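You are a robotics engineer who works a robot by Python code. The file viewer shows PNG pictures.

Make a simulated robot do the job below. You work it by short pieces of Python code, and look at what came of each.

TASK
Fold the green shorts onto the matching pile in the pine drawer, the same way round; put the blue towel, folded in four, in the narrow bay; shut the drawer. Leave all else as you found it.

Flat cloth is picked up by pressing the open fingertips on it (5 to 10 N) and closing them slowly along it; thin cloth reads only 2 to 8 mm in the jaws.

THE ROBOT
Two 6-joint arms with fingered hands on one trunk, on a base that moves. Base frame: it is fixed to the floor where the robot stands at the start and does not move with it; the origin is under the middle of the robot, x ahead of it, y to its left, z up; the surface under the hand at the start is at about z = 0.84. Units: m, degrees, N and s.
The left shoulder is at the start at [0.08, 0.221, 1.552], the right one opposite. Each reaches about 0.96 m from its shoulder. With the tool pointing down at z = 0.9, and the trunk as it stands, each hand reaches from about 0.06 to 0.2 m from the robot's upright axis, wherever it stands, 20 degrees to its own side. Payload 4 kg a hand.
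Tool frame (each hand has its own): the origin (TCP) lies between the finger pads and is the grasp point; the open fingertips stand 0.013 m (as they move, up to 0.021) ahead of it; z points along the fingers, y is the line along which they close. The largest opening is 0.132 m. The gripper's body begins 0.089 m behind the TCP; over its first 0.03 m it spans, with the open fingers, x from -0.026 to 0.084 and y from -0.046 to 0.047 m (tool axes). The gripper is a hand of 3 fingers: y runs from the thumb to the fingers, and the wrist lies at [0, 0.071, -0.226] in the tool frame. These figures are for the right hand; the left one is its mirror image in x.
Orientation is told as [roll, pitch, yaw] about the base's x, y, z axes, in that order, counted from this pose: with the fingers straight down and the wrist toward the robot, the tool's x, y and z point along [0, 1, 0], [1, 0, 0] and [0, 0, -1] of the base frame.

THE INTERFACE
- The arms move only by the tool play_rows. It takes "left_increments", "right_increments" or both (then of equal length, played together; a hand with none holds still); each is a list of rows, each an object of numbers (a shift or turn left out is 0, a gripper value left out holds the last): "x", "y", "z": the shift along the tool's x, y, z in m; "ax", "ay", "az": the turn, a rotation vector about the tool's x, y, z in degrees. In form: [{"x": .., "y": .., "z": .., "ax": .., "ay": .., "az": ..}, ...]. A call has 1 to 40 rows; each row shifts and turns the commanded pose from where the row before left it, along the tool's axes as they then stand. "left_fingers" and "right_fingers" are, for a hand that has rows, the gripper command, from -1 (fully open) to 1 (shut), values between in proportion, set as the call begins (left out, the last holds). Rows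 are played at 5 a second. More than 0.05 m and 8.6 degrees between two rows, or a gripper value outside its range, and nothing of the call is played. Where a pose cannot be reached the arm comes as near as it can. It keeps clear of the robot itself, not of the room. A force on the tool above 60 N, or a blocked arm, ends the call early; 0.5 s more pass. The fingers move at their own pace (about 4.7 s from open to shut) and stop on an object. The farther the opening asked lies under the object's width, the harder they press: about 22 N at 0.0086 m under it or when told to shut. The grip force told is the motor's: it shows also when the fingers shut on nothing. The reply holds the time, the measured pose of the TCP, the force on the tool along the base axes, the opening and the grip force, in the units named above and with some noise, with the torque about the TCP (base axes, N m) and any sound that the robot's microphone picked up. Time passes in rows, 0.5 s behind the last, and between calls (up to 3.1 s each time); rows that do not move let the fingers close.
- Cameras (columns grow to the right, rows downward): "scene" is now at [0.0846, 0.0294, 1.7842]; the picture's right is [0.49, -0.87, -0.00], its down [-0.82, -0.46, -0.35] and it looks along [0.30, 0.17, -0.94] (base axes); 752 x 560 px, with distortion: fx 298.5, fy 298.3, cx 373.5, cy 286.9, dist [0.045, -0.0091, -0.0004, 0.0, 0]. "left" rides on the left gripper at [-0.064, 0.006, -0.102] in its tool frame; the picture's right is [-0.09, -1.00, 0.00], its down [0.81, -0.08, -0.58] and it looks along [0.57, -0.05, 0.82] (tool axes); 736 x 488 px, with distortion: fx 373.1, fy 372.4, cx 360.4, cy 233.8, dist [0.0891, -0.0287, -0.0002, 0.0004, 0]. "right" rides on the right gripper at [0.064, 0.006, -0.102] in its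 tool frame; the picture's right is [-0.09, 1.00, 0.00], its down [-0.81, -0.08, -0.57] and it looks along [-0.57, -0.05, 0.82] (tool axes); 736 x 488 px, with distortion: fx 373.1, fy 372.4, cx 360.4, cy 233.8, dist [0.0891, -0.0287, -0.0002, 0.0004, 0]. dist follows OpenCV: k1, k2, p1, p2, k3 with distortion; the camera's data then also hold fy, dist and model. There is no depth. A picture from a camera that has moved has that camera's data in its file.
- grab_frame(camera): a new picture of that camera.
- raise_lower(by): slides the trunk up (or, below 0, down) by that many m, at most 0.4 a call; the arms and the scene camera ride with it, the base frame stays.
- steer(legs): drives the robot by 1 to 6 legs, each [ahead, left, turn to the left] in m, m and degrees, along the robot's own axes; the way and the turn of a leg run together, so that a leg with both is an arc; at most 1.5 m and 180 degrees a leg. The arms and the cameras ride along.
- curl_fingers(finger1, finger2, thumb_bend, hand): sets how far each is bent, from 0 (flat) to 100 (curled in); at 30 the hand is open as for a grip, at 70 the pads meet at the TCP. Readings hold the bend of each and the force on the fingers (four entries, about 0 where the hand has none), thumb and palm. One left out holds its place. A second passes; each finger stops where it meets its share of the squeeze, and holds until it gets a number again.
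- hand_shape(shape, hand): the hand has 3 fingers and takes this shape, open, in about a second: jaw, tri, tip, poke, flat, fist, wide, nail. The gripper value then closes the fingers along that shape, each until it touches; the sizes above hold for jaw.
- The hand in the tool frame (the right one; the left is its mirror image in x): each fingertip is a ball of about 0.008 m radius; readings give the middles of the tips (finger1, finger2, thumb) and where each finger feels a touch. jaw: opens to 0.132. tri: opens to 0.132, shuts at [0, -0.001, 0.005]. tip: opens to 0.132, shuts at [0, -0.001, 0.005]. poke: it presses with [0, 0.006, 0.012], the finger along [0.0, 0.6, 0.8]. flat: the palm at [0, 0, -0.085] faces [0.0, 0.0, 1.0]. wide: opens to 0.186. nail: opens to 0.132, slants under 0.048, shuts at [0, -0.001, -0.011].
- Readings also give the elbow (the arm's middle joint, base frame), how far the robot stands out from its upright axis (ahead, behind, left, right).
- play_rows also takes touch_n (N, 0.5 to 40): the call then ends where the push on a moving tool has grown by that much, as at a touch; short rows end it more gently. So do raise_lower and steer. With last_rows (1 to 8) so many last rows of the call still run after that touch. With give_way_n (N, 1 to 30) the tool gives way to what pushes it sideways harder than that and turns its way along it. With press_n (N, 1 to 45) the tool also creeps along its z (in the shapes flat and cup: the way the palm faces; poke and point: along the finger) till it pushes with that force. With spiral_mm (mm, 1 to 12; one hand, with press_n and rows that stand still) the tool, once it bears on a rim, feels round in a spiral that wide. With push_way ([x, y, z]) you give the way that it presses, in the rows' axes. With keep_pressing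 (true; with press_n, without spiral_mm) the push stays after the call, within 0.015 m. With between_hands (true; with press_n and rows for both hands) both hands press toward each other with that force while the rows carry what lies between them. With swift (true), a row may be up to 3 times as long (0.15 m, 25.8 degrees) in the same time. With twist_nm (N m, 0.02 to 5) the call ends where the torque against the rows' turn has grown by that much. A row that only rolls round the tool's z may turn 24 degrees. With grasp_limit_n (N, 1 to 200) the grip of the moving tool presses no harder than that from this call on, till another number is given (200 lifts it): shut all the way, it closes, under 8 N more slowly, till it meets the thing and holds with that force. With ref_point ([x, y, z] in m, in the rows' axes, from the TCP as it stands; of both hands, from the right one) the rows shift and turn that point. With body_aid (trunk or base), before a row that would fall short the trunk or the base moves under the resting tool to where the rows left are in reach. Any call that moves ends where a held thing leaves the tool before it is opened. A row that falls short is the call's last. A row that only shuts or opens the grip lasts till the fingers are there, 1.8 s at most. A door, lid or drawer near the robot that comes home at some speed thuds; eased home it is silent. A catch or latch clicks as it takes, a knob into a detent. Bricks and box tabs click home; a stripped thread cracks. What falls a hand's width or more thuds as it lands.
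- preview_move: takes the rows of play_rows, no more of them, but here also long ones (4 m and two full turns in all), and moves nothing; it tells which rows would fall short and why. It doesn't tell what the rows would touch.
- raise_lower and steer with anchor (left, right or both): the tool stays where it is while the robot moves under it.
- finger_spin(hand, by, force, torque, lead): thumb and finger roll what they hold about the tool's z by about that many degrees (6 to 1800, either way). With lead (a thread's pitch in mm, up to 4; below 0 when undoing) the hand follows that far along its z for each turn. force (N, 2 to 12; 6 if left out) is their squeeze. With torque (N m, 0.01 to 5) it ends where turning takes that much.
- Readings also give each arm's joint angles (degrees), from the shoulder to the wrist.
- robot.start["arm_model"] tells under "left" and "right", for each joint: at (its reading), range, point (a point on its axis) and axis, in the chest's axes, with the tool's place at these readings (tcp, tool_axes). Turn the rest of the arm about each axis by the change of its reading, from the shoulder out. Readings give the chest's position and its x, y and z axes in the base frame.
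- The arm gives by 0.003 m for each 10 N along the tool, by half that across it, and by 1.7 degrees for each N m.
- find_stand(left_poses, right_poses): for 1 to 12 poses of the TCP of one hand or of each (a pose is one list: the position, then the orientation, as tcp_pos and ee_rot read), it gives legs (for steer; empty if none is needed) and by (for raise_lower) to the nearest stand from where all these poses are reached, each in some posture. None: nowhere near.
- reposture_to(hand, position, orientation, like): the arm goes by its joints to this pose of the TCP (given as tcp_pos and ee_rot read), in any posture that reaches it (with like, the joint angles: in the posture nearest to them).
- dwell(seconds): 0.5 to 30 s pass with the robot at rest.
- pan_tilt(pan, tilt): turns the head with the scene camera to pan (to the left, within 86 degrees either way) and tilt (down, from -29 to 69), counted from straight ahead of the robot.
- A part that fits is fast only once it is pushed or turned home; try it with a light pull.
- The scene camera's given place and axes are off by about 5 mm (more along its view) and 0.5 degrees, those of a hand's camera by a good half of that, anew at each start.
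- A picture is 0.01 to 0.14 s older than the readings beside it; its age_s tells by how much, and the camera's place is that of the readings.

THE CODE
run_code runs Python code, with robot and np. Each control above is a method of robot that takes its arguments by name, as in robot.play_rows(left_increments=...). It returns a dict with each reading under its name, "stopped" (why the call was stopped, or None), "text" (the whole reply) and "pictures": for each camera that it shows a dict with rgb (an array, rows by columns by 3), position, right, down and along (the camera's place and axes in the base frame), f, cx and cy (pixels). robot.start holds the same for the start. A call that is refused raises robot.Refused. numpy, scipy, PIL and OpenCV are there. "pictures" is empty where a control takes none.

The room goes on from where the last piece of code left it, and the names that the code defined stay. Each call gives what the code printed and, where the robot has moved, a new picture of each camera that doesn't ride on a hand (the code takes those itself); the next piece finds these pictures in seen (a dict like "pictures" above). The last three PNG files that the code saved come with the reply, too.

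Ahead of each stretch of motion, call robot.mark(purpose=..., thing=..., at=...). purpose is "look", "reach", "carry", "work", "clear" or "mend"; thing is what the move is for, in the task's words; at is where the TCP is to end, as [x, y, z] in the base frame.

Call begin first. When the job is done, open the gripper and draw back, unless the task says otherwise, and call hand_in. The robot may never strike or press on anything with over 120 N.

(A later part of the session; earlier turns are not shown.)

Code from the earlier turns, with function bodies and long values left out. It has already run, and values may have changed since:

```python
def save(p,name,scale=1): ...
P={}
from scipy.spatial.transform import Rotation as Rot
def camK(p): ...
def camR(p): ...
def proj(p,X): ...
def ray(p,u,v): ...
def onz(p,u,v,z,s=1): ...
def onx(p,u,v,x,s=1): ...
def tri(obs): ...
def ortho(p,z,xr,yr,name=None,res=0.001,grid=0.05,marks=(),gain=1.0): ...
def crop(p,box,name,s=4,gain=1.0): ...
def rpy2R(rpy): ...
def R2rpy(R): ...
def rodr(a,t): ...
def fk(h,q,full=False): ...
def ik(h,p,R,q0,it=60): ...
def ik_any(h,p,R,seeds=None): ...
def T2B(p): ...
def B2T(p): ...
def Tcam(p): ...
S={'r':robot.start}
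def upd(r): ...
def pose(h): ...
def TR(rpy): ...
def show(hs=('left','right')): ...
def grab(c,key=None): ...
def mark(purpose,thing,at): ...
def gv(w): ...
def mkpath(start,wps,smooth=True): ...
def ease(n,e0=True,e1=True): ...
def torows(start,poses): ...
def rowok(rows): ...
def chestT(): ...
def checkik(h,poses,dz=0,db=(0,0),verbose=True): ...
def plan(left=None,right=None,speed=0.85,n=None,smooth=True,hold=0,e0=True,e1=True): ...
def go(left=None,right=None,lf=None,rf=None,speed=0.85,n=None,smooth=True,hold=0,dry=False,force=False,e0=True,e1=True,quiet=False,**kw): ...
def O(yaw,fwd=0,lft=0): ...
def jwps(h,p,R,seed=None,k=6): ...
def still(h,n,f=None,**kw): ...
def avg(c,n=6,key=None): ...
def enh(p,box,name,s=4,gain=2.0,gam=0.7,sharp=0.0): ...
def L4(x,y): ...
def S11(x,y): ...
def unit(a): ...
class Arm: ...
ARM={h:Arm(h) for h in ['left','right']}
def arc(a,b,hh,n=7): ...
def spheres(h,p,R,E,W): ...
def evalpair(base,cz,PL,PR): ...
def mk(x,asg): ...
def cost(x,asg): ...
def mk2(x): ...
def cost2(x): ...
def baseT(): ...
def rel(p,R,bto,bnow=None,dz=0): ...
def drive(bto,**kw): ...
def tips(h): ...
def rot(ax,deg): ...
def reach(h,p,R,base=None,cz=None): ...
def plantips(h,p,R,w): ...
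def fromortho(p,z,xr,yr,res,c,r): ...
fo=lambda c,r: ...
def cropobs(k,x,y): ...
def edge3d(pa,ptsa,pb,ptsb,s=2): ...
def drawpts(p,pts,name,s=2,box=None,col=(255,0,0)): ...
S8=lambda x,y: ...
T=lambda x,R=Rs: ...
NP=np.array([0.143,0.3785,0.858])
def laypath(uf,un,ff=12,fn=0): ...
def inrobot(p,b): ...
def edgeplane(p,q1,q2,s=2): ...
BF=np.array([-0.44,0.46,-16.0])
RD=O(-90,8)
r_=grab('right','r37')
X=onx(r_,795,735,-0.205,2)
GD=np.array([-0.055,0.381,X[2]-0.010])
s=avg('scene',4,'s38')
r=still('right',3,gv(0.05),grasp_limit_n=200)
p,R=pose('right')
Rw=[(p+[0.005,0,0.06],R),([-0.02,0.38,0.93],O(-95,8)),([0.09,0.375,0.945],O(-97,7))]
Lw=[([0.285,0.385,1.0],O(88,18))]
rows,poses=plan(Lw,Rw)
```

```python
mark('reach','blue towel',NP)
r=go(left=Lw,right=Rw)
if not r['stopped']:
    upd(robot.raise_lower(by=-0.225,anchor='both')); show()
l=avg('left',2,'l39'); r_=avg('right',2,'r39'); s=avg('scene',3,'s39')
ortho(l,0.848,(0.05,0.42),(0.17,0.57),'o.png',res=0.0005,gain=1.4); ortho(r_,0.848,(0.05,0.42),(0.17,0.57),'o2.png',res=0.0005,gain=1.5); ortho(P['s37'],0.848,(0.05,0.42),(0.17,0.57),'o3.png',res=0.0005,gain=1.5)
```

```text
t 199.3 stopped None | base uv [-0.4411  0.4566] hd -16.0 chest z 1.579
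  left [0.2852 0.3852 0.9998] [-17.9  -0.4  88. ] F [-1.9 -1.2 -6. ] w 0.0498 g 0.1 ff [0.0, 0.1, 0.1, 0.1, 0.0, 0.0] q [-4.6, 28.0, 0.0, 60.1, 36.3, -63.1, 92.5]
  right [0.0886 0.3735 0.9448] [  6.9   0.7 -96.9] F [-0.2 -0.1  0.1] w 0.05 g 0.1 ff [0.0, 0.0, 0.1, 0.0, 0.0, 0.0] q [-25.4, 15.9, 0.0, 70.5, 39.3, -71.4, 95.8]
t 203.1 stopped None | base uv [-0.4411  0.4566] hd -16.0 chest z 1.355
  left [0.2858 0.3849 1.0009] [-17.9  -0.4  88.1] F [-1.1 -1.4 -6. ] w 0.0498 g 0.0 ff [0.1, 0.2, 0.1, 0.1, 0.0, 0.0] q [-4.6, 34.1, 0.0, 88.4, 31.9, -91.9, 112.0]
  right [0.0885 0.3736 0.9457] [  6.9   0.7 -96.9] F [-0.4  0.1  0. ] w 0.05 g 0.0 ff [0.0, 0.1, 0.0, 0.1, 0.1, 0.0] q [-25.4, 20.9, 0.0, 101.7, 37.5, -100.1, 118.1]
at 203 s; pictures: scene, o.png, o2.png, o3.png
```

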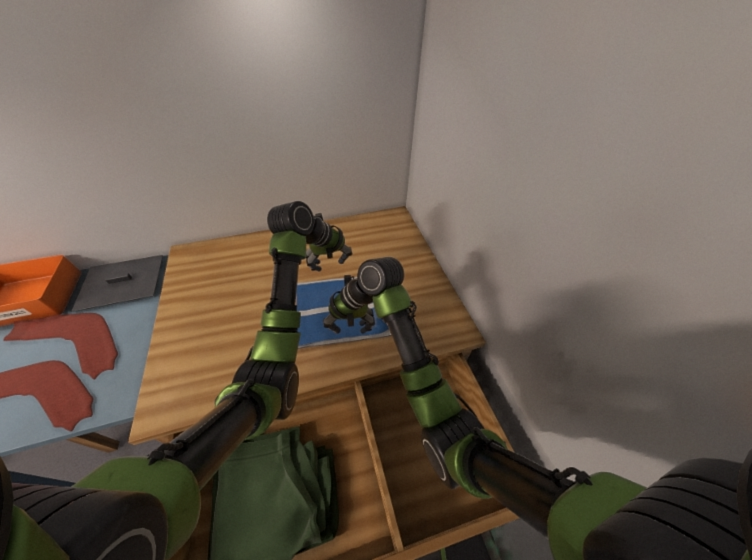

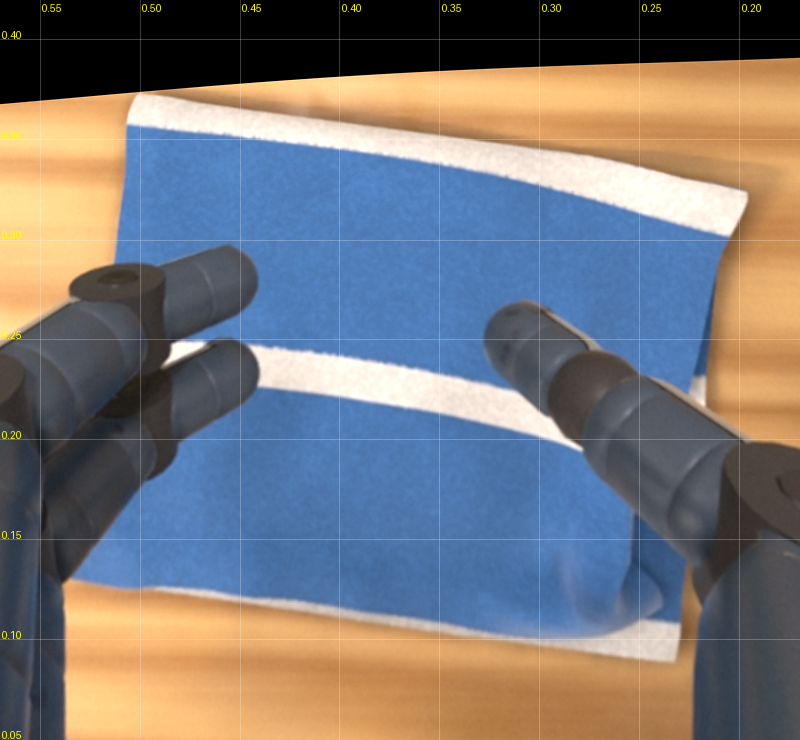

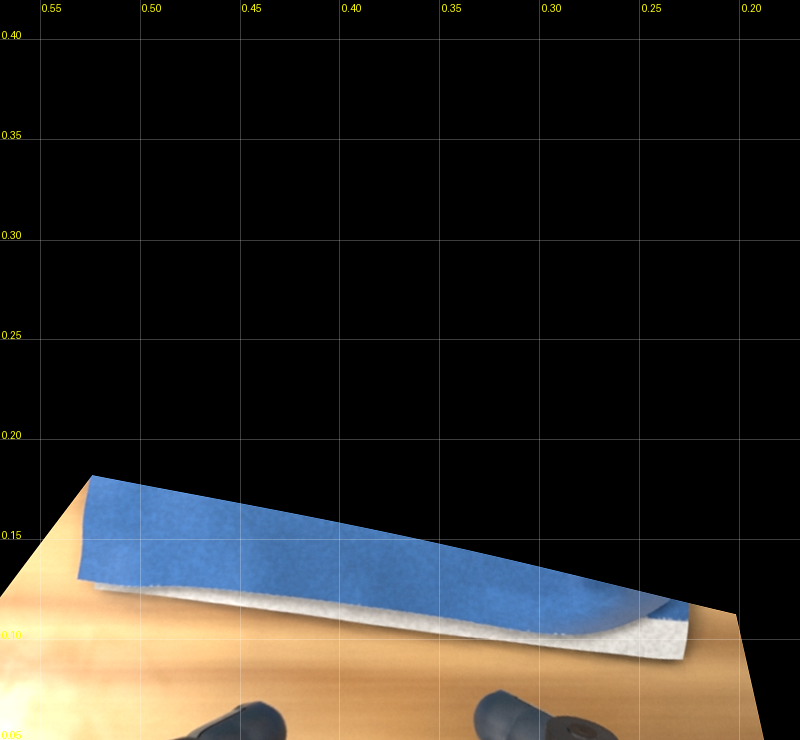

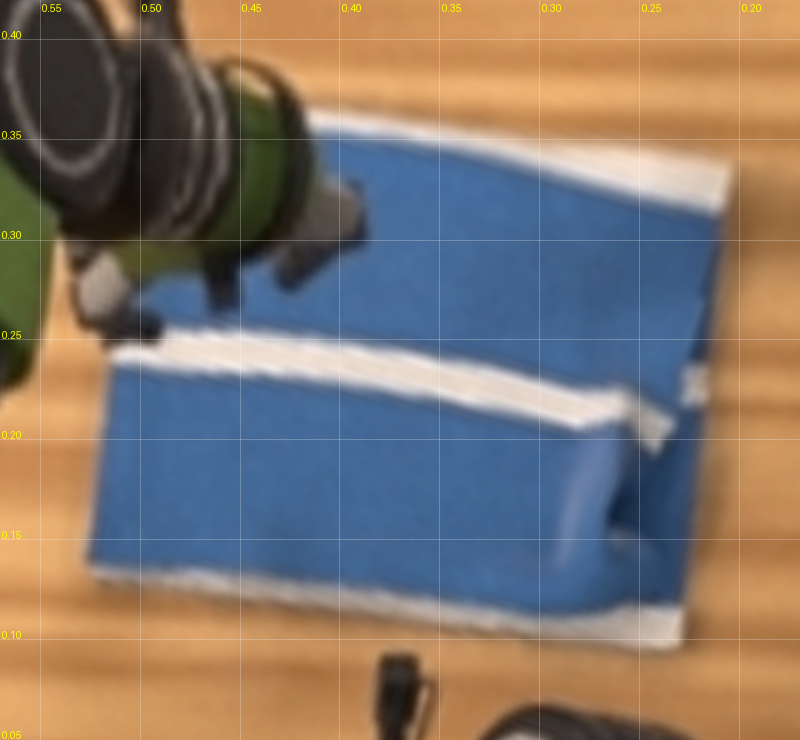

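```python
NP=np.array([0.142,0.3745,0.8585]); FP=np.array([0.324,0.356,0.8585]); RF=O(84,8,1); RN=O(-96,4,-1)
Lw=[(FP+[-0.003,0,0.05],RF),(FP,RF)]; Rw=[(NP+[-0.008,0,0.04],RN),(NP,RN)]
rows,poses=plan(Lw,Rw,speed=0.45); print(evalpair(baseT(),1.355,poses['left'],poses['right']))
go(left=Lw,right=Rw,speed=0.45,dry=True)
z0={h:S['r'][h+'_wrist_force'][2] for h in ['left','right']}
r=go(left=Lw,right=Rw,speed=0.45,hold=1,lf=gv(0.046),rf=gv(0.046))
print({h:round(r[h+'_wrist_force'][2]-z0[h],1) for h in z0}); print(tips('left'),tips('right'))
enh(grab('right','r40'),(0,0,736,488),'r.png',1,1.3,0.8); enh(grab('left','l40'),(0,0,736,488),'l.png',1,1.3,0.8)
```

```text
(np.float64(16.244884000096377), np.float64(0.03245989665937207), np.float64(0.699140342563744), np.float64(0.03117389377175743))
  ik left bad [] min [ -5.  35.   0.  42.  32. -91.  96.] max [ -5.  47.   0.  85.  36. -74. 111.] min v of joints 0.38
  ik right bad [] min [-25.  22.   0.  76.  37. -99. 107.] max [-25.  28.   0.  99.  37. -89. 117.] min v of joints 0.23
rows 9
every row is in reach
left fingertips at the last pose, as now bent (base frame): [[0.597, 0.121, 0.856], [0.573, 0.119, 0.853], [0.592, 0.053, 0.853]]
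right fingertips at the last pose, as now bent (base frame): [[0.421, 0.036, 0.854], [0.397, 0.035, 0.852], [0.403, 0.102, 0.853]]
t 205.7 stopped None | base uv [-0.4411  0.4566] hd -16.0 chest z 1.355
  left [0.3243 0.3567 0.8605] [-8.  -2.1 84.2] F [-3.2 -1.1  0.3] w 0.045 g 0.2 ff [0.0, 0.1, 0.0, 0.0, 0.0, 0.0] q [-4.9, 46.2, 0.0, 44.2, 35.8, -75.0, 97.3]
  right [0.1413 0.3745 0.86  ] [  4.1  -0.6 -96.3] F [ 0.5 -0.6  5.9] w 0.0455 g 0.0 ff [0.0, 0.0, 0.0, 0.1, 0.0, 0.1] q [-24.8, 26.8, 0.0, 77.7, 36.7, -88.9, 108.0]
{'left': 6.3, 'right': 5.9}
[[0.3405 0.3863 0.8577]
 [0.3169 0.3884 0.8548]
 [0.3218 0.3247 0.8551]] [[0.1495 0.3421 0.8568]
 [0.1267 0.3449 0.8542]
 [0.1445 0.4064 0.8553]]
at 206 s; pictures: scene, r.png, l.png
```

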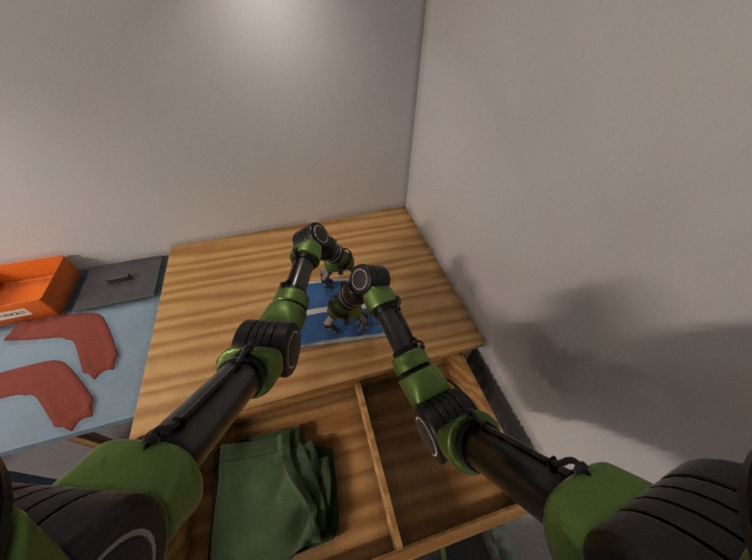

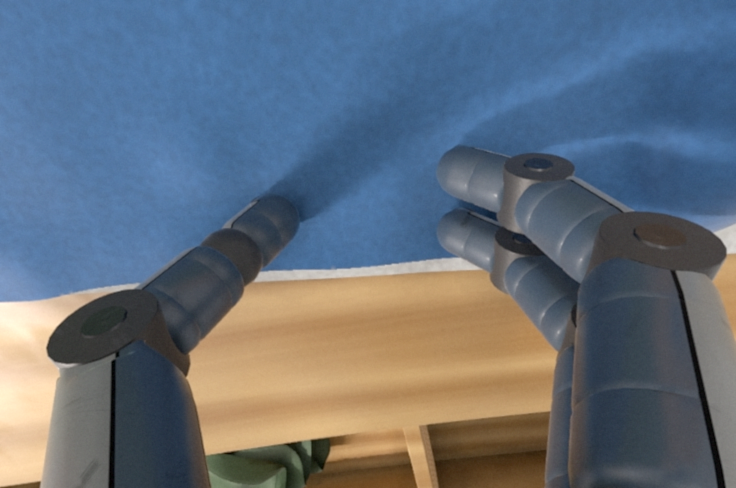

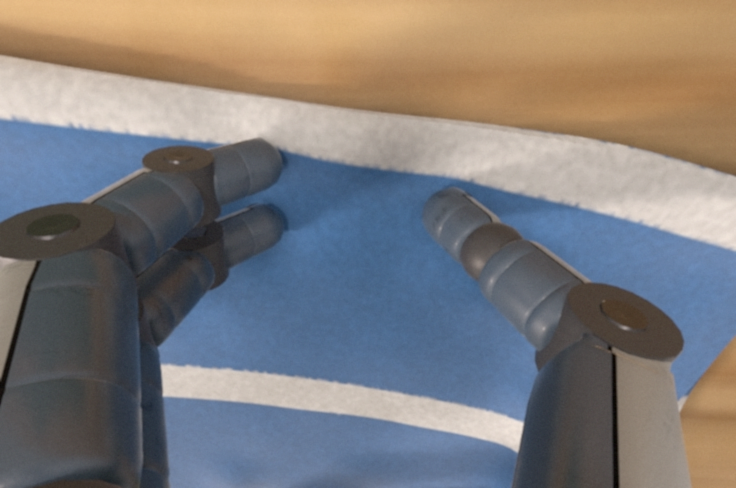

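```python
pl_,Rl_=pose('left'); pr_,Rr_=pose('right')
mark('work','blue towel',pl_)
r=go(left=[(pl_+[0,0,-0.001],Rl_)],right=[(pr_+[0,0,-0.001],Rr_)],n=5,hold=3,lf=1,rf=1)
print(tips('left'),tips('right'))
enh(grab('right','r41'),(0,0,736,488),'r.png',1,1.3,0.8); enh(grab('left','l41'),(0,0,736,488),'l.png',1,1.3,0.8)
```

```text
t 209.9 stopped None | base uv [-0.4411  0.4566] hd -16.0 chest z 1.355
  left [0.3252 0.3579 0.8603] [-8.2 -2.2 84.3] F [-1.3  1.1  2. ] w 0.0045 g 22.1 ff [0.0, 0.0, 0.0, 0.0, 0.0, 0.0] q [-4.9, 46.3, 0.0, 44.0, 35.7, -74.8, 97.2]
  right [0.1421 0.375  0.8596] [  4.2  -0.6 -96.3] F [-0.   0.8  6.9] w 0.007 g 22.1 ff [0.1, 0.0, 0.0, 0.0, 0.0, 0.1] q [-24.8, 26.9, 0.0, 77.5, 36.7, -88.8, 107.9]
[[0.3391 0.3628 0.8558]
 [0.3152 0.3666 0.8535]
 [0.3246 0.3458 0.8564]] [[0.1532 0.3633 0.8546]
 [0.1286 0.3633 0.8534]
 [0.1435 0.3847 0.8564]]
at 210 s; pictures: scene, r.png, l.png
```

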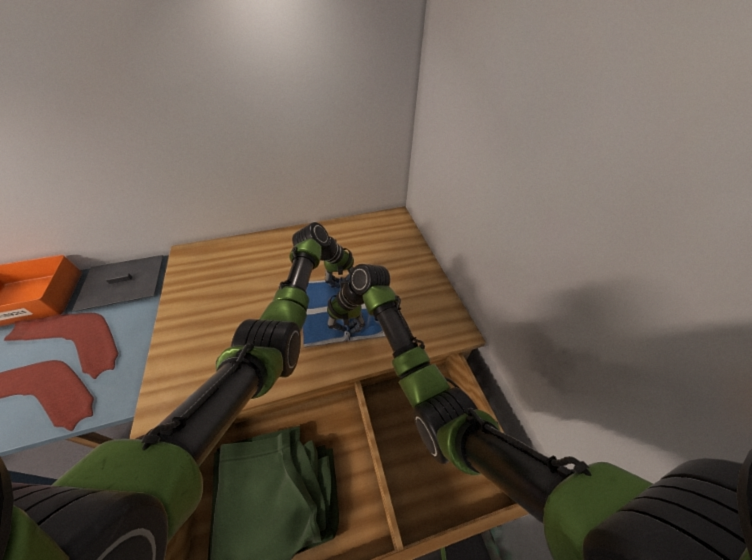

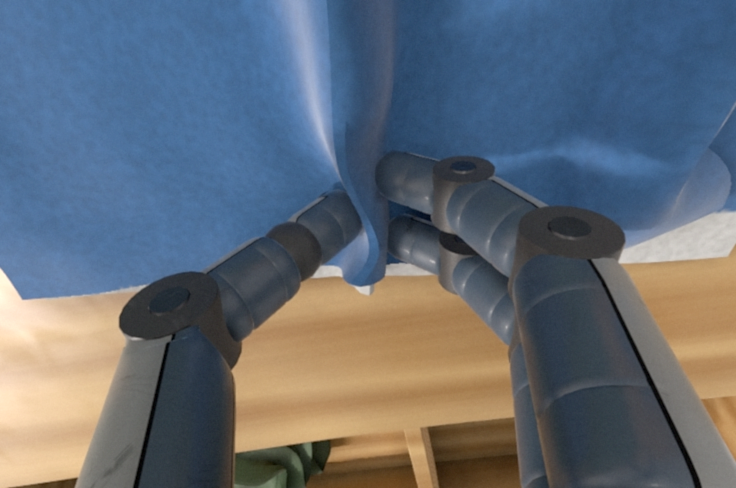

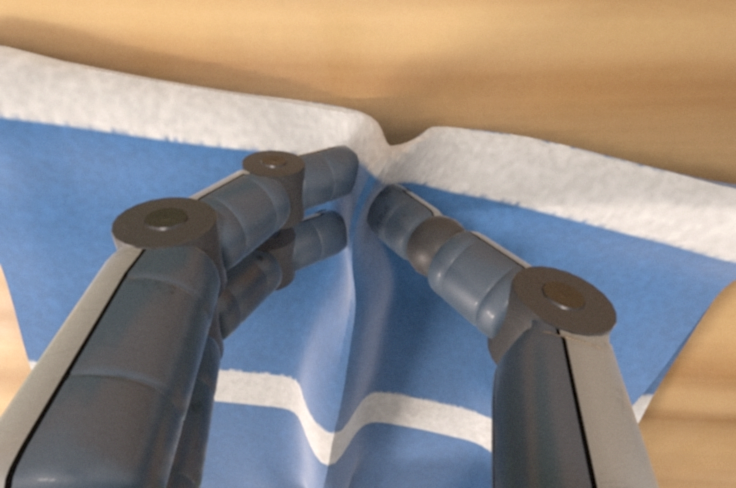

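```python
import inspect
show()
ps=grab('scene','s_now'); pl=grab('left','l_now'); pr=grab('right','r_now')
from PIL import Image
Image.fromarray(ps['rgb']).resize((1504,1120)).save('s.png')
Image.fromarray(pl['rgb']).save('l.png')
Image.fromarray(pr['rgb']).save('r.png')
```

```text
t 209.9 stopped None | base uv [-0.4411  0.4566] hd -16.0 chest z 1.355
  left [0.3252 0.3579 0.8603] [-8.2 -2.2 84.3] F [-1.3  1.1  2. ] w 0.0045 g 22.1 ff [0.0, 0.0, 0.0, 0.0, 0.0, 0.0] q [-4.9, 46.3, 0.0, 44.0, 35.7, -74.8, 97.2]
  right [0.1421 0.375  0.8596] [  4.2  -0.6 -96.3] F [-0.   0.8  6.9] w 0.007 g 22.1 ff [0.1, 0.0, 0.0, 0.0, 0.0, 0.1] q [-24.8, 26.9, 0.0, 77.5, 36.7, -88.8, 107.9]
at 210 s; pictures: s.png, l.png, r.png
```

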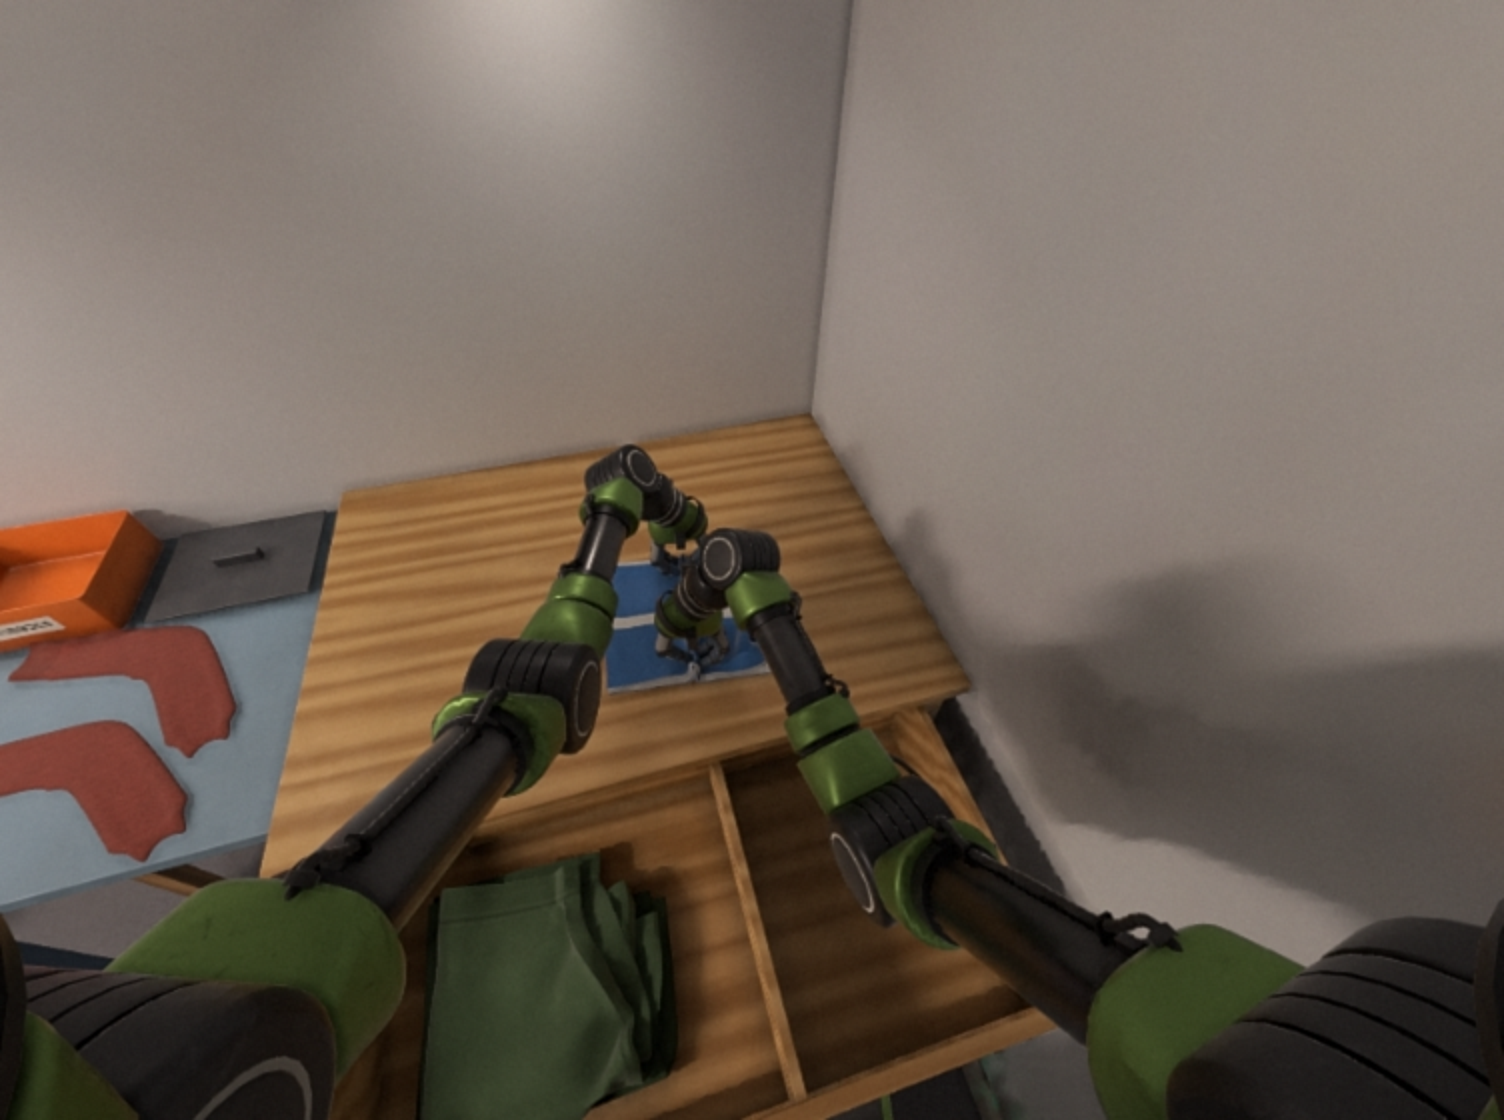

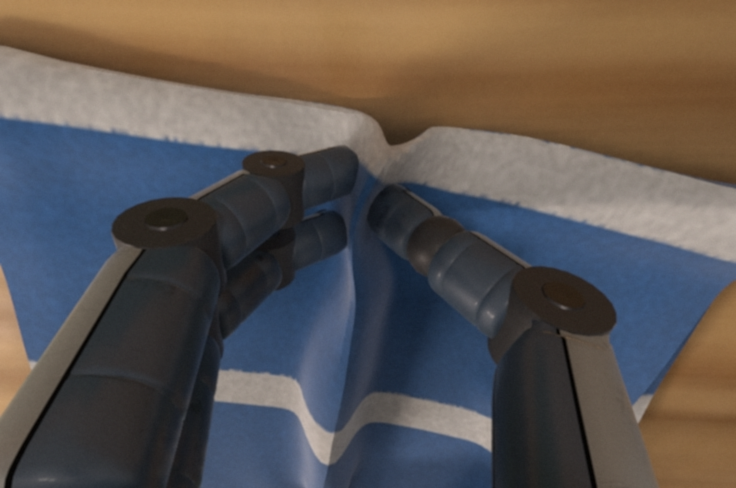

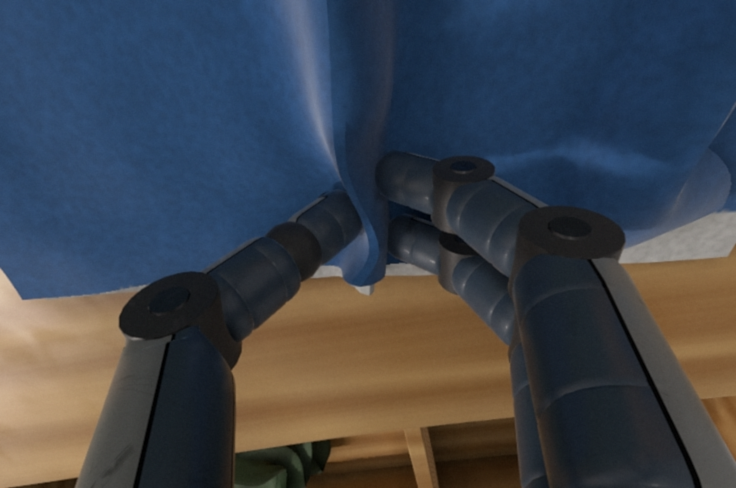

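```python
def laypath2(uf,un,W):
    return [(np.array([uf,v,z]),O(90,ff,sl)) for v,z,sl,ff,fn in W],[(np.array([un,v,z]),O(-92,fn,sl)) for v,z,sl,ff,fn in W]
W=[(0.17,0.97,-8,12,14),(0.15,0.90,-12,12,12),(0.14,0.83,-15,12,8),(0.19,0.785,-16,12,5),(0.28,0.70,-15,12,2)]
PL,PR=laypath2(-0.095,-0.278,W)
res=[]
for bu in (-0.60,-0.63,-0.66,-0.69,-0.72,-0.76):
  for bv in (0.40,0.44,0.48):
    for hd in (-24,-18,-12,-6):
      for cz in (1.355,1.40,1.45):
        e=evalpair((bu,bv,hd),cz,PL,PR)
        if e: res.append((round(e[0],1),round(e[1],3),round(e[2],3),round(e[3],3),bu,bv,hd,cz))
res.sort(reverse=True)
for r_ in res[:25]: print(r_)
```

```text
(np.float64(13.5), np.float64(0.021), np.float64(0.715), np.float64(0.009), -0.72, 0.4, -24, 1.45)
(np.float64(12.5), np.float64(0.021), np.float64(0.697), np.float64(0.006), -0.69, 0.4, -24, 1.45)
(np.float64(12.0), np.float64(0.021), np.float64(0.712), np.float64(0.012), -0.69, 0.4, -18, 1.45)
(np.float64(11.9), np.float64(0.021), np.float64(0.681), np.float64(0.004), -0.66, 0.4, -24, 1.45)
(np.float64(11.9), np.float64(0.021), np.float64(0.678), np.float64(0.01), -0.6, 0.4, -12, 1.45)
(np.float64(11.7), np.float64(0.021), np.float64(0.664), np.float64(0.017), -0.6, 0.4, -18, 1.45)
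(np.float64(11.6), np.float64(0.021), np.float64(0.695), np.float64(0.015), -0.66, 0.4, -18, 1.45)
(np.float64(11.6), np.float64(0.021), np.float64(0.666), np.float64(0.01), -0.63, 0.4, -24, 1.45)
(np.float64(11.5), np.float64(0.021), np.float64(0.693), np.float64(0.016), -0.63, 0.4, -12, 1.45)
(np.float64(11.5), np.float64(0.021), np.float64(0.679), np.float64(0.021), -0.63, 0.4, -18, 1.45)
(np.float64(11.5), np.float64(0.021), np.float64(0.651), np.float64(0.024), -0.6, 0.4, -24, 1.45)
(np.float64(11.3), np.float64(0.021), np.float64(0.71), np.float64(0.024), -0.66, 0.4, -12, 1.45)
(np.float64(11.2), np.float64(0.021), np.float64(0.708), np.float64(0.012), -0.63, 0.4, -6, 1.45)
(np.float64(9.6), np.float64(0.021), np.float64(0.708), np.float64(0.013), -0.69, 0.44, -24, 1.45)
(np.float64(9.3), np.float64(0.021), np.float64(0.692), np.float64(0.004), -0.6, 0.4, -6, 1.45)
(np.float64(8.6), np.float64(0.021), np.float64(0.702), np.float64(0.014), -0.76, 0.4, -24, 1.4)
(np.float64(8.6), np.float64(0.021), np.float64(0.692), np.float64(0.012), -0.66, 0.44, -24, 1.45)
(np.float64(8.0), np.float64(0.021), np.float64(0.706), np.float64(0.022), -0.66, 0.44, -18, 1.45)
(np.float64(7.9), np.float64(0.021), np.float64(0.677), np.float64(0.019), -0.63, 0.44, -24, 1.45)
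(np.float64(7.5), np.float64(0.021), np.float64(0.691), np.float64(0.02), -0.63, 0.44, -18, 1.45)
(np.float64(7.4), np.float64(0.021), np.float64(0.718), np.float64(0.018), -0.76, 0.4, -18, 1.4)
(np.float64(7.3), np.float64(0.021), np.float64(0.663), np.float64(0.02), -0.6, 0.44, -24, 1.45)
(np.float64(7.1), np.float64(0.021), np.float64(0.676), np.float64(0.013), -0.6, 0.44, -18, 1.45)
(np.float64(6.9), np.float64(0.021), np.float64(0.705), np.float64(0.016), -0.63, 0.44, -12, 1.45)
(np.float64(6.7), np.float64(0.021), np.float64(0.676), np.float64(0.007), -0.72, 0.4, -24, 1.4)
at 210 s; pictures: none, as the robot has not moved
```

```python
pL,RL=pose('left'); pR,RR=pose('right')
print(S['r']['text'][-700:])
mark('carry','blue towel',[0.325,0.358,1.01])
r=go(left=[(pL+[0,0.001,0.055],O(85,9,0))],right=[(pR+[0,-0.001,0.055],O(-95,7,0))],n=7)
pl=grab('left','l1'); pr=grab('right','r1'); ps=grab('scene','s1')
Image.fromarray(pl['rgb']).save('l.png'); Image.fromarray(pr['rgb']).save('r.png')
enh(ps,(270,230,430,380),'s.png',s=6,gain=1.3,gam=0.8)
```

```text
: jaw
right_bend: [68.0, 68.0, 68.0]
right_finger forces: [0.1, 0.0, 0.0, 0.0, 0.0, 0.1]
right_fingertips: [[0.0119, 0.0104, 0.006], [-0.0126, 0.0131, 0.0054], [0.0001, -0.0098, 0.0031]]
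right_joint angles: [-24.8, 26.9, 0.0, 77.5, 36.7, -88.8, 107.9]
right_elbow: [0.074, -0.118, 1.038]
left joints allow a turn about the tool's z of: [20.0, -60.0]
right joints allow a turn about the tool's z of: [60.0, -50.0]
trunk travel left (down, up): [-0.607, 0.233]
robot x, y, heading: [-0.1815, 0.0347, -4.7]
stands out: [0.83, 0.29, 0.3, 0.32]
chest position: [-0.1766, 0.0397, 1.3551]
chest axes: [[0.9966, -0.0821, -0.0018], [0.0821, 0.9966, -0.0005], [0.0018, 0.0004, 1.0]]
head pan, tilt: [0.0, 50.0]
t 211.7 stopped None | base uv [-0.4411  0.4566] hd -16.0 chest z 1.355
  left [0.3248 0.3581 0.9114] [-8.7 -0.5 84.8] F [-2.2 -1.1 -5.9] w 0.0043 g 21.9 ff [0.0, 0.0, 0.0, 0.0, 0.1, 0.0] q [-4.4, 44.5, 0.0, 55.7, 36.1, -81.9, 102.6]
  right [0.1424 0.3737 0.9115] [  6.7   0.8 -94.7] F [ 0.6  0.2 -0.3] w 0.0067 g 22.2 ff [0.1, 0.0, 0.0, 0.0, 0.0, 0.0] q [-24.3, 27.0, 0.0, 86.0, 38.1, -94.3, 109.9]
at 212 s; pictures: scene, l.png, r.png, s.png
```

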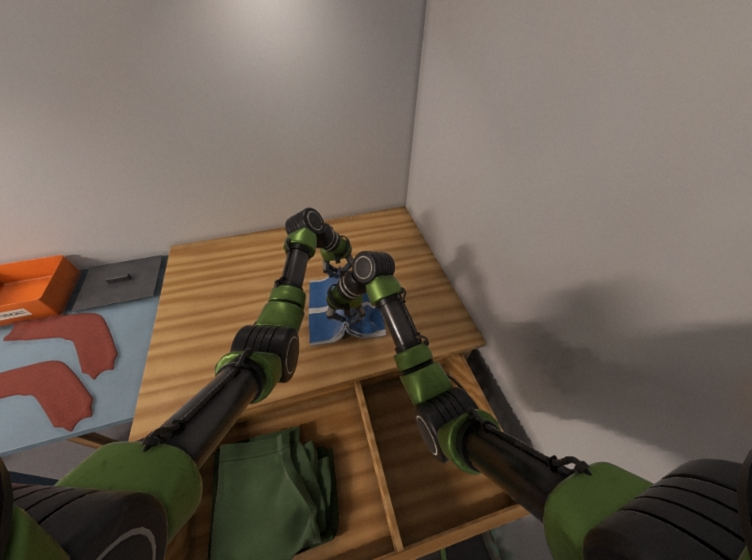

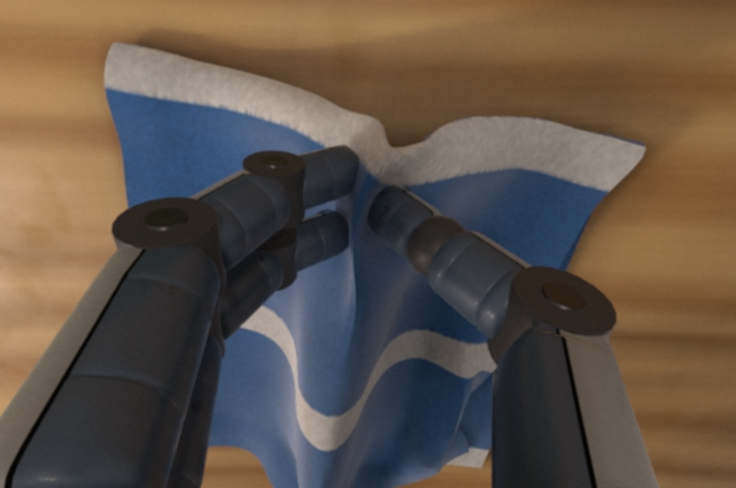

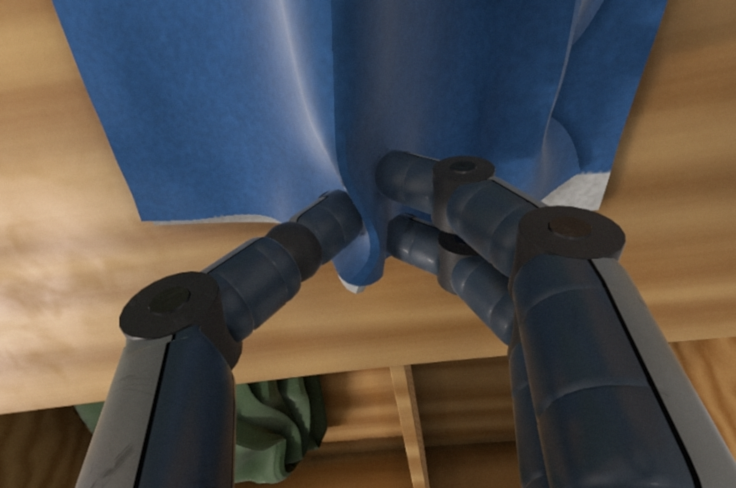

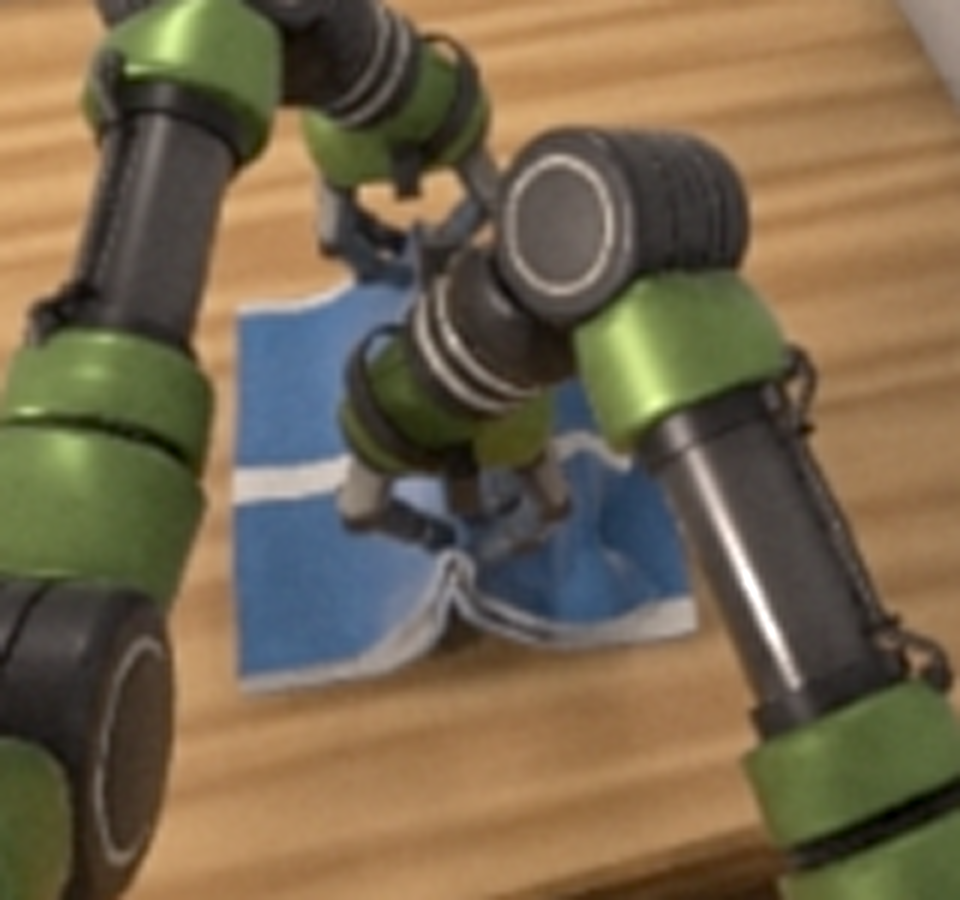

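```python
r=upd(robot.raise_lower(by=0.10)); show()
pl=grab('left','l2'); pr=grab('right','r2'); ps=avg('scene',4,'s2')
Image.fromarray(pl['rgb']).save('l.png'); Image.fromarray(pr['rgb']).save('r.png')
enh(ps,(270,230,430,380),'s.png',s=6,gain=1.3,gam=0.8)
```

```text
t 213.8 stopped None | base uv [-0.4411  0.4566] hd -16.0 chest z 1.454
  left [0.3249 0.3582 1.011 ] [-8.6 -0.5 84.7] F [-2.4 -0.7 -6.2] w 0.0043 g 22.0 ff [0.0, 0.0, 0.1, 0.0, 0.1, 0.0] q [-4.4, 44.4, 0.0, 56.0, 36.1, -82.1, 102.7]
  right [0.1431 0.3736 1.0108] [  6.7   0.8 -94.7] F [ 0.7  0.2 -0.3] w 0.0067 g 22.6 ff [0.0, 0.0, 0.1, 0.1, 0.1, 0.0] q [-24.3, 27.0, 0.0, 85.9, 38.1, -94.4, 109.9]
at 215 s; pictures: scene, l.png, r.png, s.png
```

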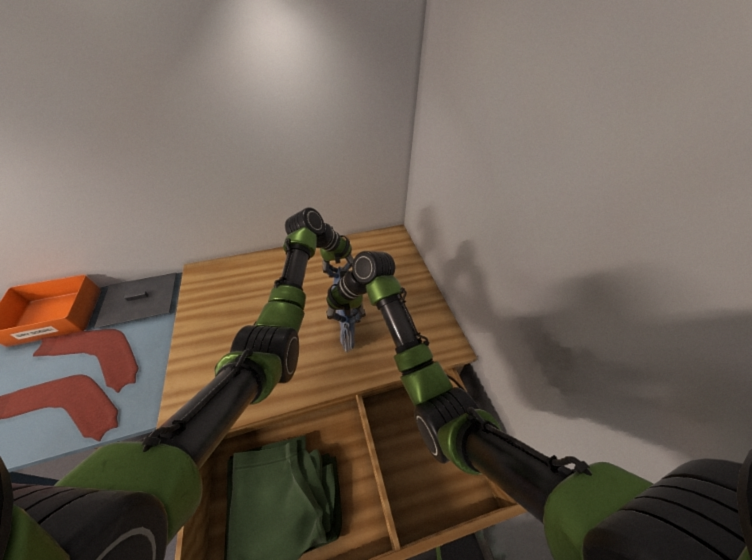

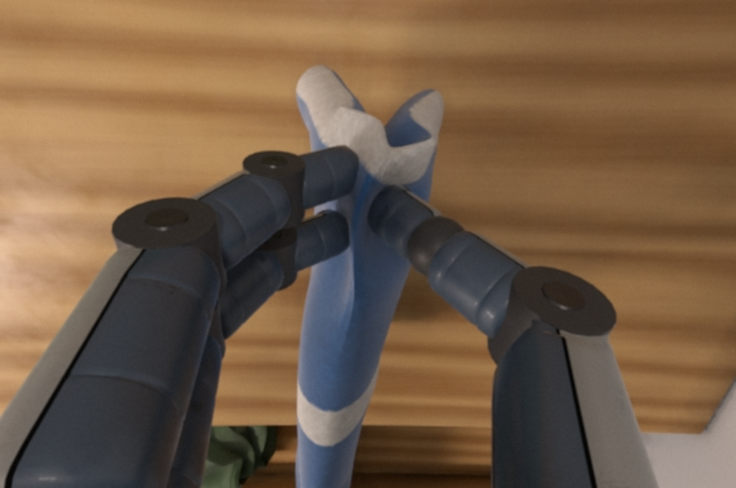

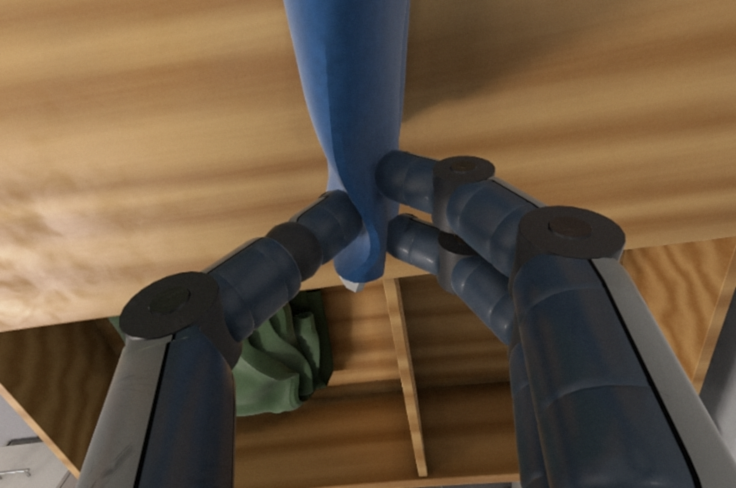

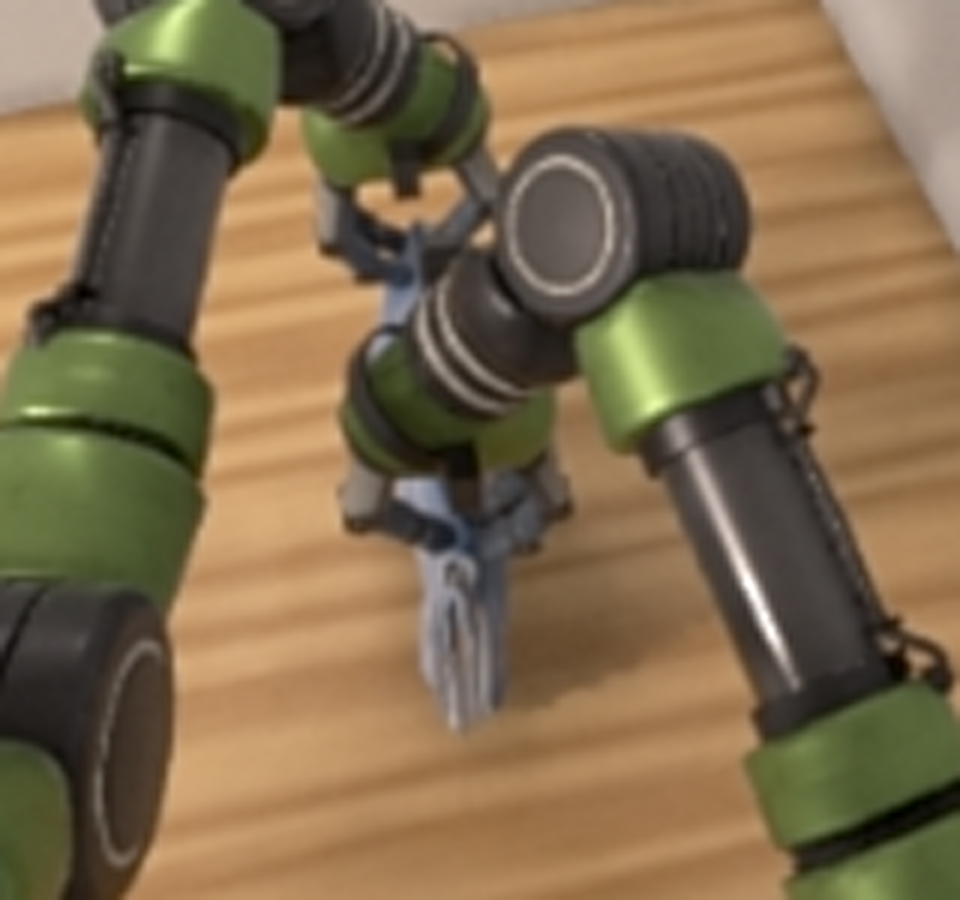

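```python
W=[(0.20,1.005,-6,12,12),(0.16,0.95,-12,12,12),(0.14,0.86,-15,12,9),(0.165,0.818,-16,12,8),(0.215,0.775,-16,12,6),(0.28,0.70,-14,12,4)]
PL,PR=laypath2(-0.095,-0.278,W)
def elb(base,cz,h,PP):
    Rb=Rot.from_euler('z',base[2],degrees=True).as_matrix(); c=np.array([base[0],base[1],cz])+Rb@[0.004,0,0]
    out=[]
    for p,R in PP:
        o=ARM[h].ik(Rb.T@(p-c),Rb.T@R)
        if o is None: out.append(None); continue
        out.append((np.round(Rb@o[2]+c,2).tolist(),np.round(Rb@o[3]+c,2).tolist(),round(float(o[1]))))
    return out
for b in [(-0.62,0.41,-16),(-0.65,0.41,-16),(-0.65,0.40,-14),(-0.68,0.42,-18),(-0.72,0.42,-18)]:
    print(b,evalpair(b,1.454,PL,PR))
    for h,PP in (('left',PL),('right',PR)):
        print('  ',h,elb(b,1.454,h,PP))
```

```text
(-0.62, 0.41, -16) (np.float64(6.671900636590664), np.float64(0.024261220612946718), np.float64(0.6837595664123507), np.float64(0.017170935871524892))
   left [([-0.38, 0.51, 1.1], [-0.14, 0.29, 1.22], 39), ([-0.39, 0.51, 1.1], [-0.14, 0.28, 1.15], 48), ([-0.38, 0.5, 1.1], [-0.14, 0.27, 1.05], 61), ([-0.39, 0.51, 1.1], [-0.14, 0.29, 1.01], 65), ([-0.4, 0.54, 1.09], [-0.14, 0.34, 0.97], 62), ([-0.38, 0.54, 1.1], [-0.14, 0.4, 0.9], 47)]
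   right [([-0.64, 0.18, 1.08], [-0.33, 0.15, 1.23], 7), ([-0.66, 0.18, 1.08], [-0.33, 0.14, 1.18], 12), ([-0.66, 0.18, 1.08], [-0.32, 0.13, 1.09], 23), ([-0.66, 0.18, 1.08], [-0.31, 0.16, 1.05], 30), ([-0.64, 0.17, 1.08], [-0.3, 0.21, 1.01], 39), ([-0.6, 0.18, 1.08], [-0.3, 0.27, 0.94], 53)]
(-0.65, 0.41, -16) (np.float64(6.707806665343284), np.float64(0.024261220612946787), np.float64(0.6993279801817873), np.float64(0.02400435380620758))
   left [([-0.39, 0.5, 1.11], [-0.14, 0.29, 1.22], 39), ([-0.4, 0.5, 1.11], [-0.14, 0.28, 1.15], 51), ([-0.39, 0.49, 1.11], [-0.14, 0.27, 1.05], 65), ([-0.39, 0.5, 1.11], [-0.14, 0.29, 1.01], 59), ([-0.4, 0.52, 1.1], [-0.14, 0.34, 0.97], 56), ([-0.38, 0.53, 1.11], [-0.14, 0.4, 0.9], 38)]
   right [([-0.63, 0.17, 1.08], [-0.33, 0.15, 1.23], 7), ([-0.65, 0.18, 1.08], [-0.33, 0.14, 1.18], 12), ([-0.66, 0.18, 1.08], [-0.32, 0.13, 1.09], 22), ([-0.66, 0.18, 1.08], [-0.31, 0.16, 1.05], 30), ([-0.64, 0.17, 1.08], [-0.3, 0.21, 1.01], 38), ([-0.6, 0.18, 1.08], [-0.3, 0.27, 0.94], 53)]
(-0.65, 0.4, -14) (np.float64(7.562659864752334), np.float64(0.024261220612946676), np.float64(0.7014453172174913), np.float64(0.022742452922965423))
   left [([-0.4, 0.5, 1.11], [-0.14, 0.29, 1.22], 39), ([-0.4, 0.49, 1.11], [-0.14, 0.28, 1.15], 52), ([-0.4, 0.49, 1.11], [-0.14, 0.27, 1.05], 64), ([-0.4, 0.5, 1.11], [-0.14, 0.29, 1.01], 59), ([-0.4, 0.52, 1.1], [-0.14, 0.34, 0.97], 55), ([-0.38, 0.52, 1.11], [-0.14, 0.4, 0.9], 37)]
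   right [([-0.64, 0.17, 1.08], [-0.33, 0.15, 1.23], 8), ([-0.66, 0.17, 1.08], [-0.33, 0.14, 1.18], 13), ([-0.66, 0.17, 1.08], [-0.32, 0.13, 1.09], 23), ([-0.66, 0.17, 1.08], [-0.31, 0.16, 1.05], 31), ([-0.64, 0.16, 1.08], [-0.3, 0.21, 1.01], 39), ([-0.6, 0.17, 1.08], [-0.3, 0.27, 0.94], 53)]
(-0.68, 0.42, -18) (np.float64(6.412024333742693), np.float64(0.024261220612946634), np.float64(0.713590577532094), np.float64(0.016989949522766723))
   left [([-0.4, 0.5, 1.12], [-0.14, 0.29, 1.22], 40), ([-0.4, 0.49, 1.12], [-0.14, 0.28, 1.15], 53), ([-0.4, 0.48, 1.13], [-0.14, 0.27, 1.05], 59), ([-0.4, 0.49, 1.12], [-0.14, 0.29, 1.01], 53), ([-0.4, 0.51, 1.12], [-0.14, 0.34, 0.97], 49), ([-0.37, 0.52, 1.13], [-0.14, 0.4, 0.9], 27)]
   right [([-0.64, 0.18, 1.08], [-0.33, 0.15, 1.23], 6), ([-0.65, 0.18, 1.08], [-0.33, 0.14, 1.18], 12), ([-0.66, 0.18, 1.08], [-0.32, 0.13, 1.09], 22), ([-0.66, 0.18, 1.08], [-0.31, 0.16, 1.05], 30), ([-0.64, 0.19, 1.08], [-0.3, 0.21, 1.01], 38), ([-0.6, 0.2, 1.08], [-0.3, 0.27, 0.94], 52)]
(-0.72, 0.42, -18) None
   left [([-0.41, 0.49, 1.14], [-0.14, 0.29, 1.22], 41), ([-0.41, 0.48, 1.14], [-0.14, 0.28, 1.15], 54), ([-0.4, 0.47, 1.15], [-0.14, 0.27, 1.05], 48), ([-0.4, 0.48, 1.15], [-0.14, 0.29, 1.01], 40), ([-0.39, 0.5, 1.14], [-0.14, 0.34, 0.97], 35), None]
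   right [([-0.64, 0.18, 1.08], [-0.33, 0.15, 1.23], 8), ([-0.66, 0.18, 1.08], [-0.33, 0.14, 1.18], 13), ([-0.66, 0.18, 1.08], [-0.32, 0.13, 1.09], 23), ([-0.65, 0.18, 1.08], [-0.31, 0.16, 1.05], 30), ([-0.64, 0.19, 1.08], [-0.3, 0.21, 1.01], 38), ([-0.59, 0.21, 1.1], [-0.3, 0.27, 0.94], 53)]
at 215 s; pictures: none, as the robot has not moved
```

```python
mark('carry','blue towel',[-0.095,0.28,0.70])
r=drive([-0.63,0.41,-16])
print(r['text'][:300])
pl=grab('left','l3'); pr=grab('right','r3'); ps=avg('scene',4,'s3')
Image.fromarray(pl['rgb']).save('l.png'); Image.fromarray(pr['rgb']).save('r.png')
enh(ps,(200,230,560,500),'s.png',s=4,gain=1.5,gam=0.8)
```

```text
t 217.5 stopped None | base uv [-0.6263  0.4175] hd -16.0 chest z 1.454
  left [0.1369 0.3113 1.0111] [-8.6 -0.5 84.7] F [-2.5 -0.9 -6.5] w 0.0043 g 21.5 ff [0.0, 0.0, 0.0, 0.0, 0.1, 0.0] q [-4.4, 44.5, 0.0, 56.0, 36.1, -82.1, 102.7]
  right [-0.0454  0.3265  1.0107] [  6.7   0.8 -94.7] F [ 1.   0.  -0.2] w 0.0067 g 21.9 ff [0.2, 0.1, 0.0, 0.0, 0.0, 0.0] q [-24.2, 27.0, 0.0, 86.0, 38.1, -94.4, 109.9]
t: 217.5
left_tcp_pos: [0.4137, 0.0055, 1.0111]
left_ee_rot: [-8.6, -0.5, 96.0]
left_wrist_force: [-2.3, -1.4, -6.5]
left_wrist_torque: [0.17, -0.35, 0.11]
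left_gripper_width: 0.0043
left_gripper_force: 21.5
left_shape: jaw
left_bend: [71.0, 70.0, 67.0]
left_finger forces: [0.0, 0.0, 0.0, 0.0, 0.1,
at 219 s; pictures: scene, l.png, r.png, s.png
```

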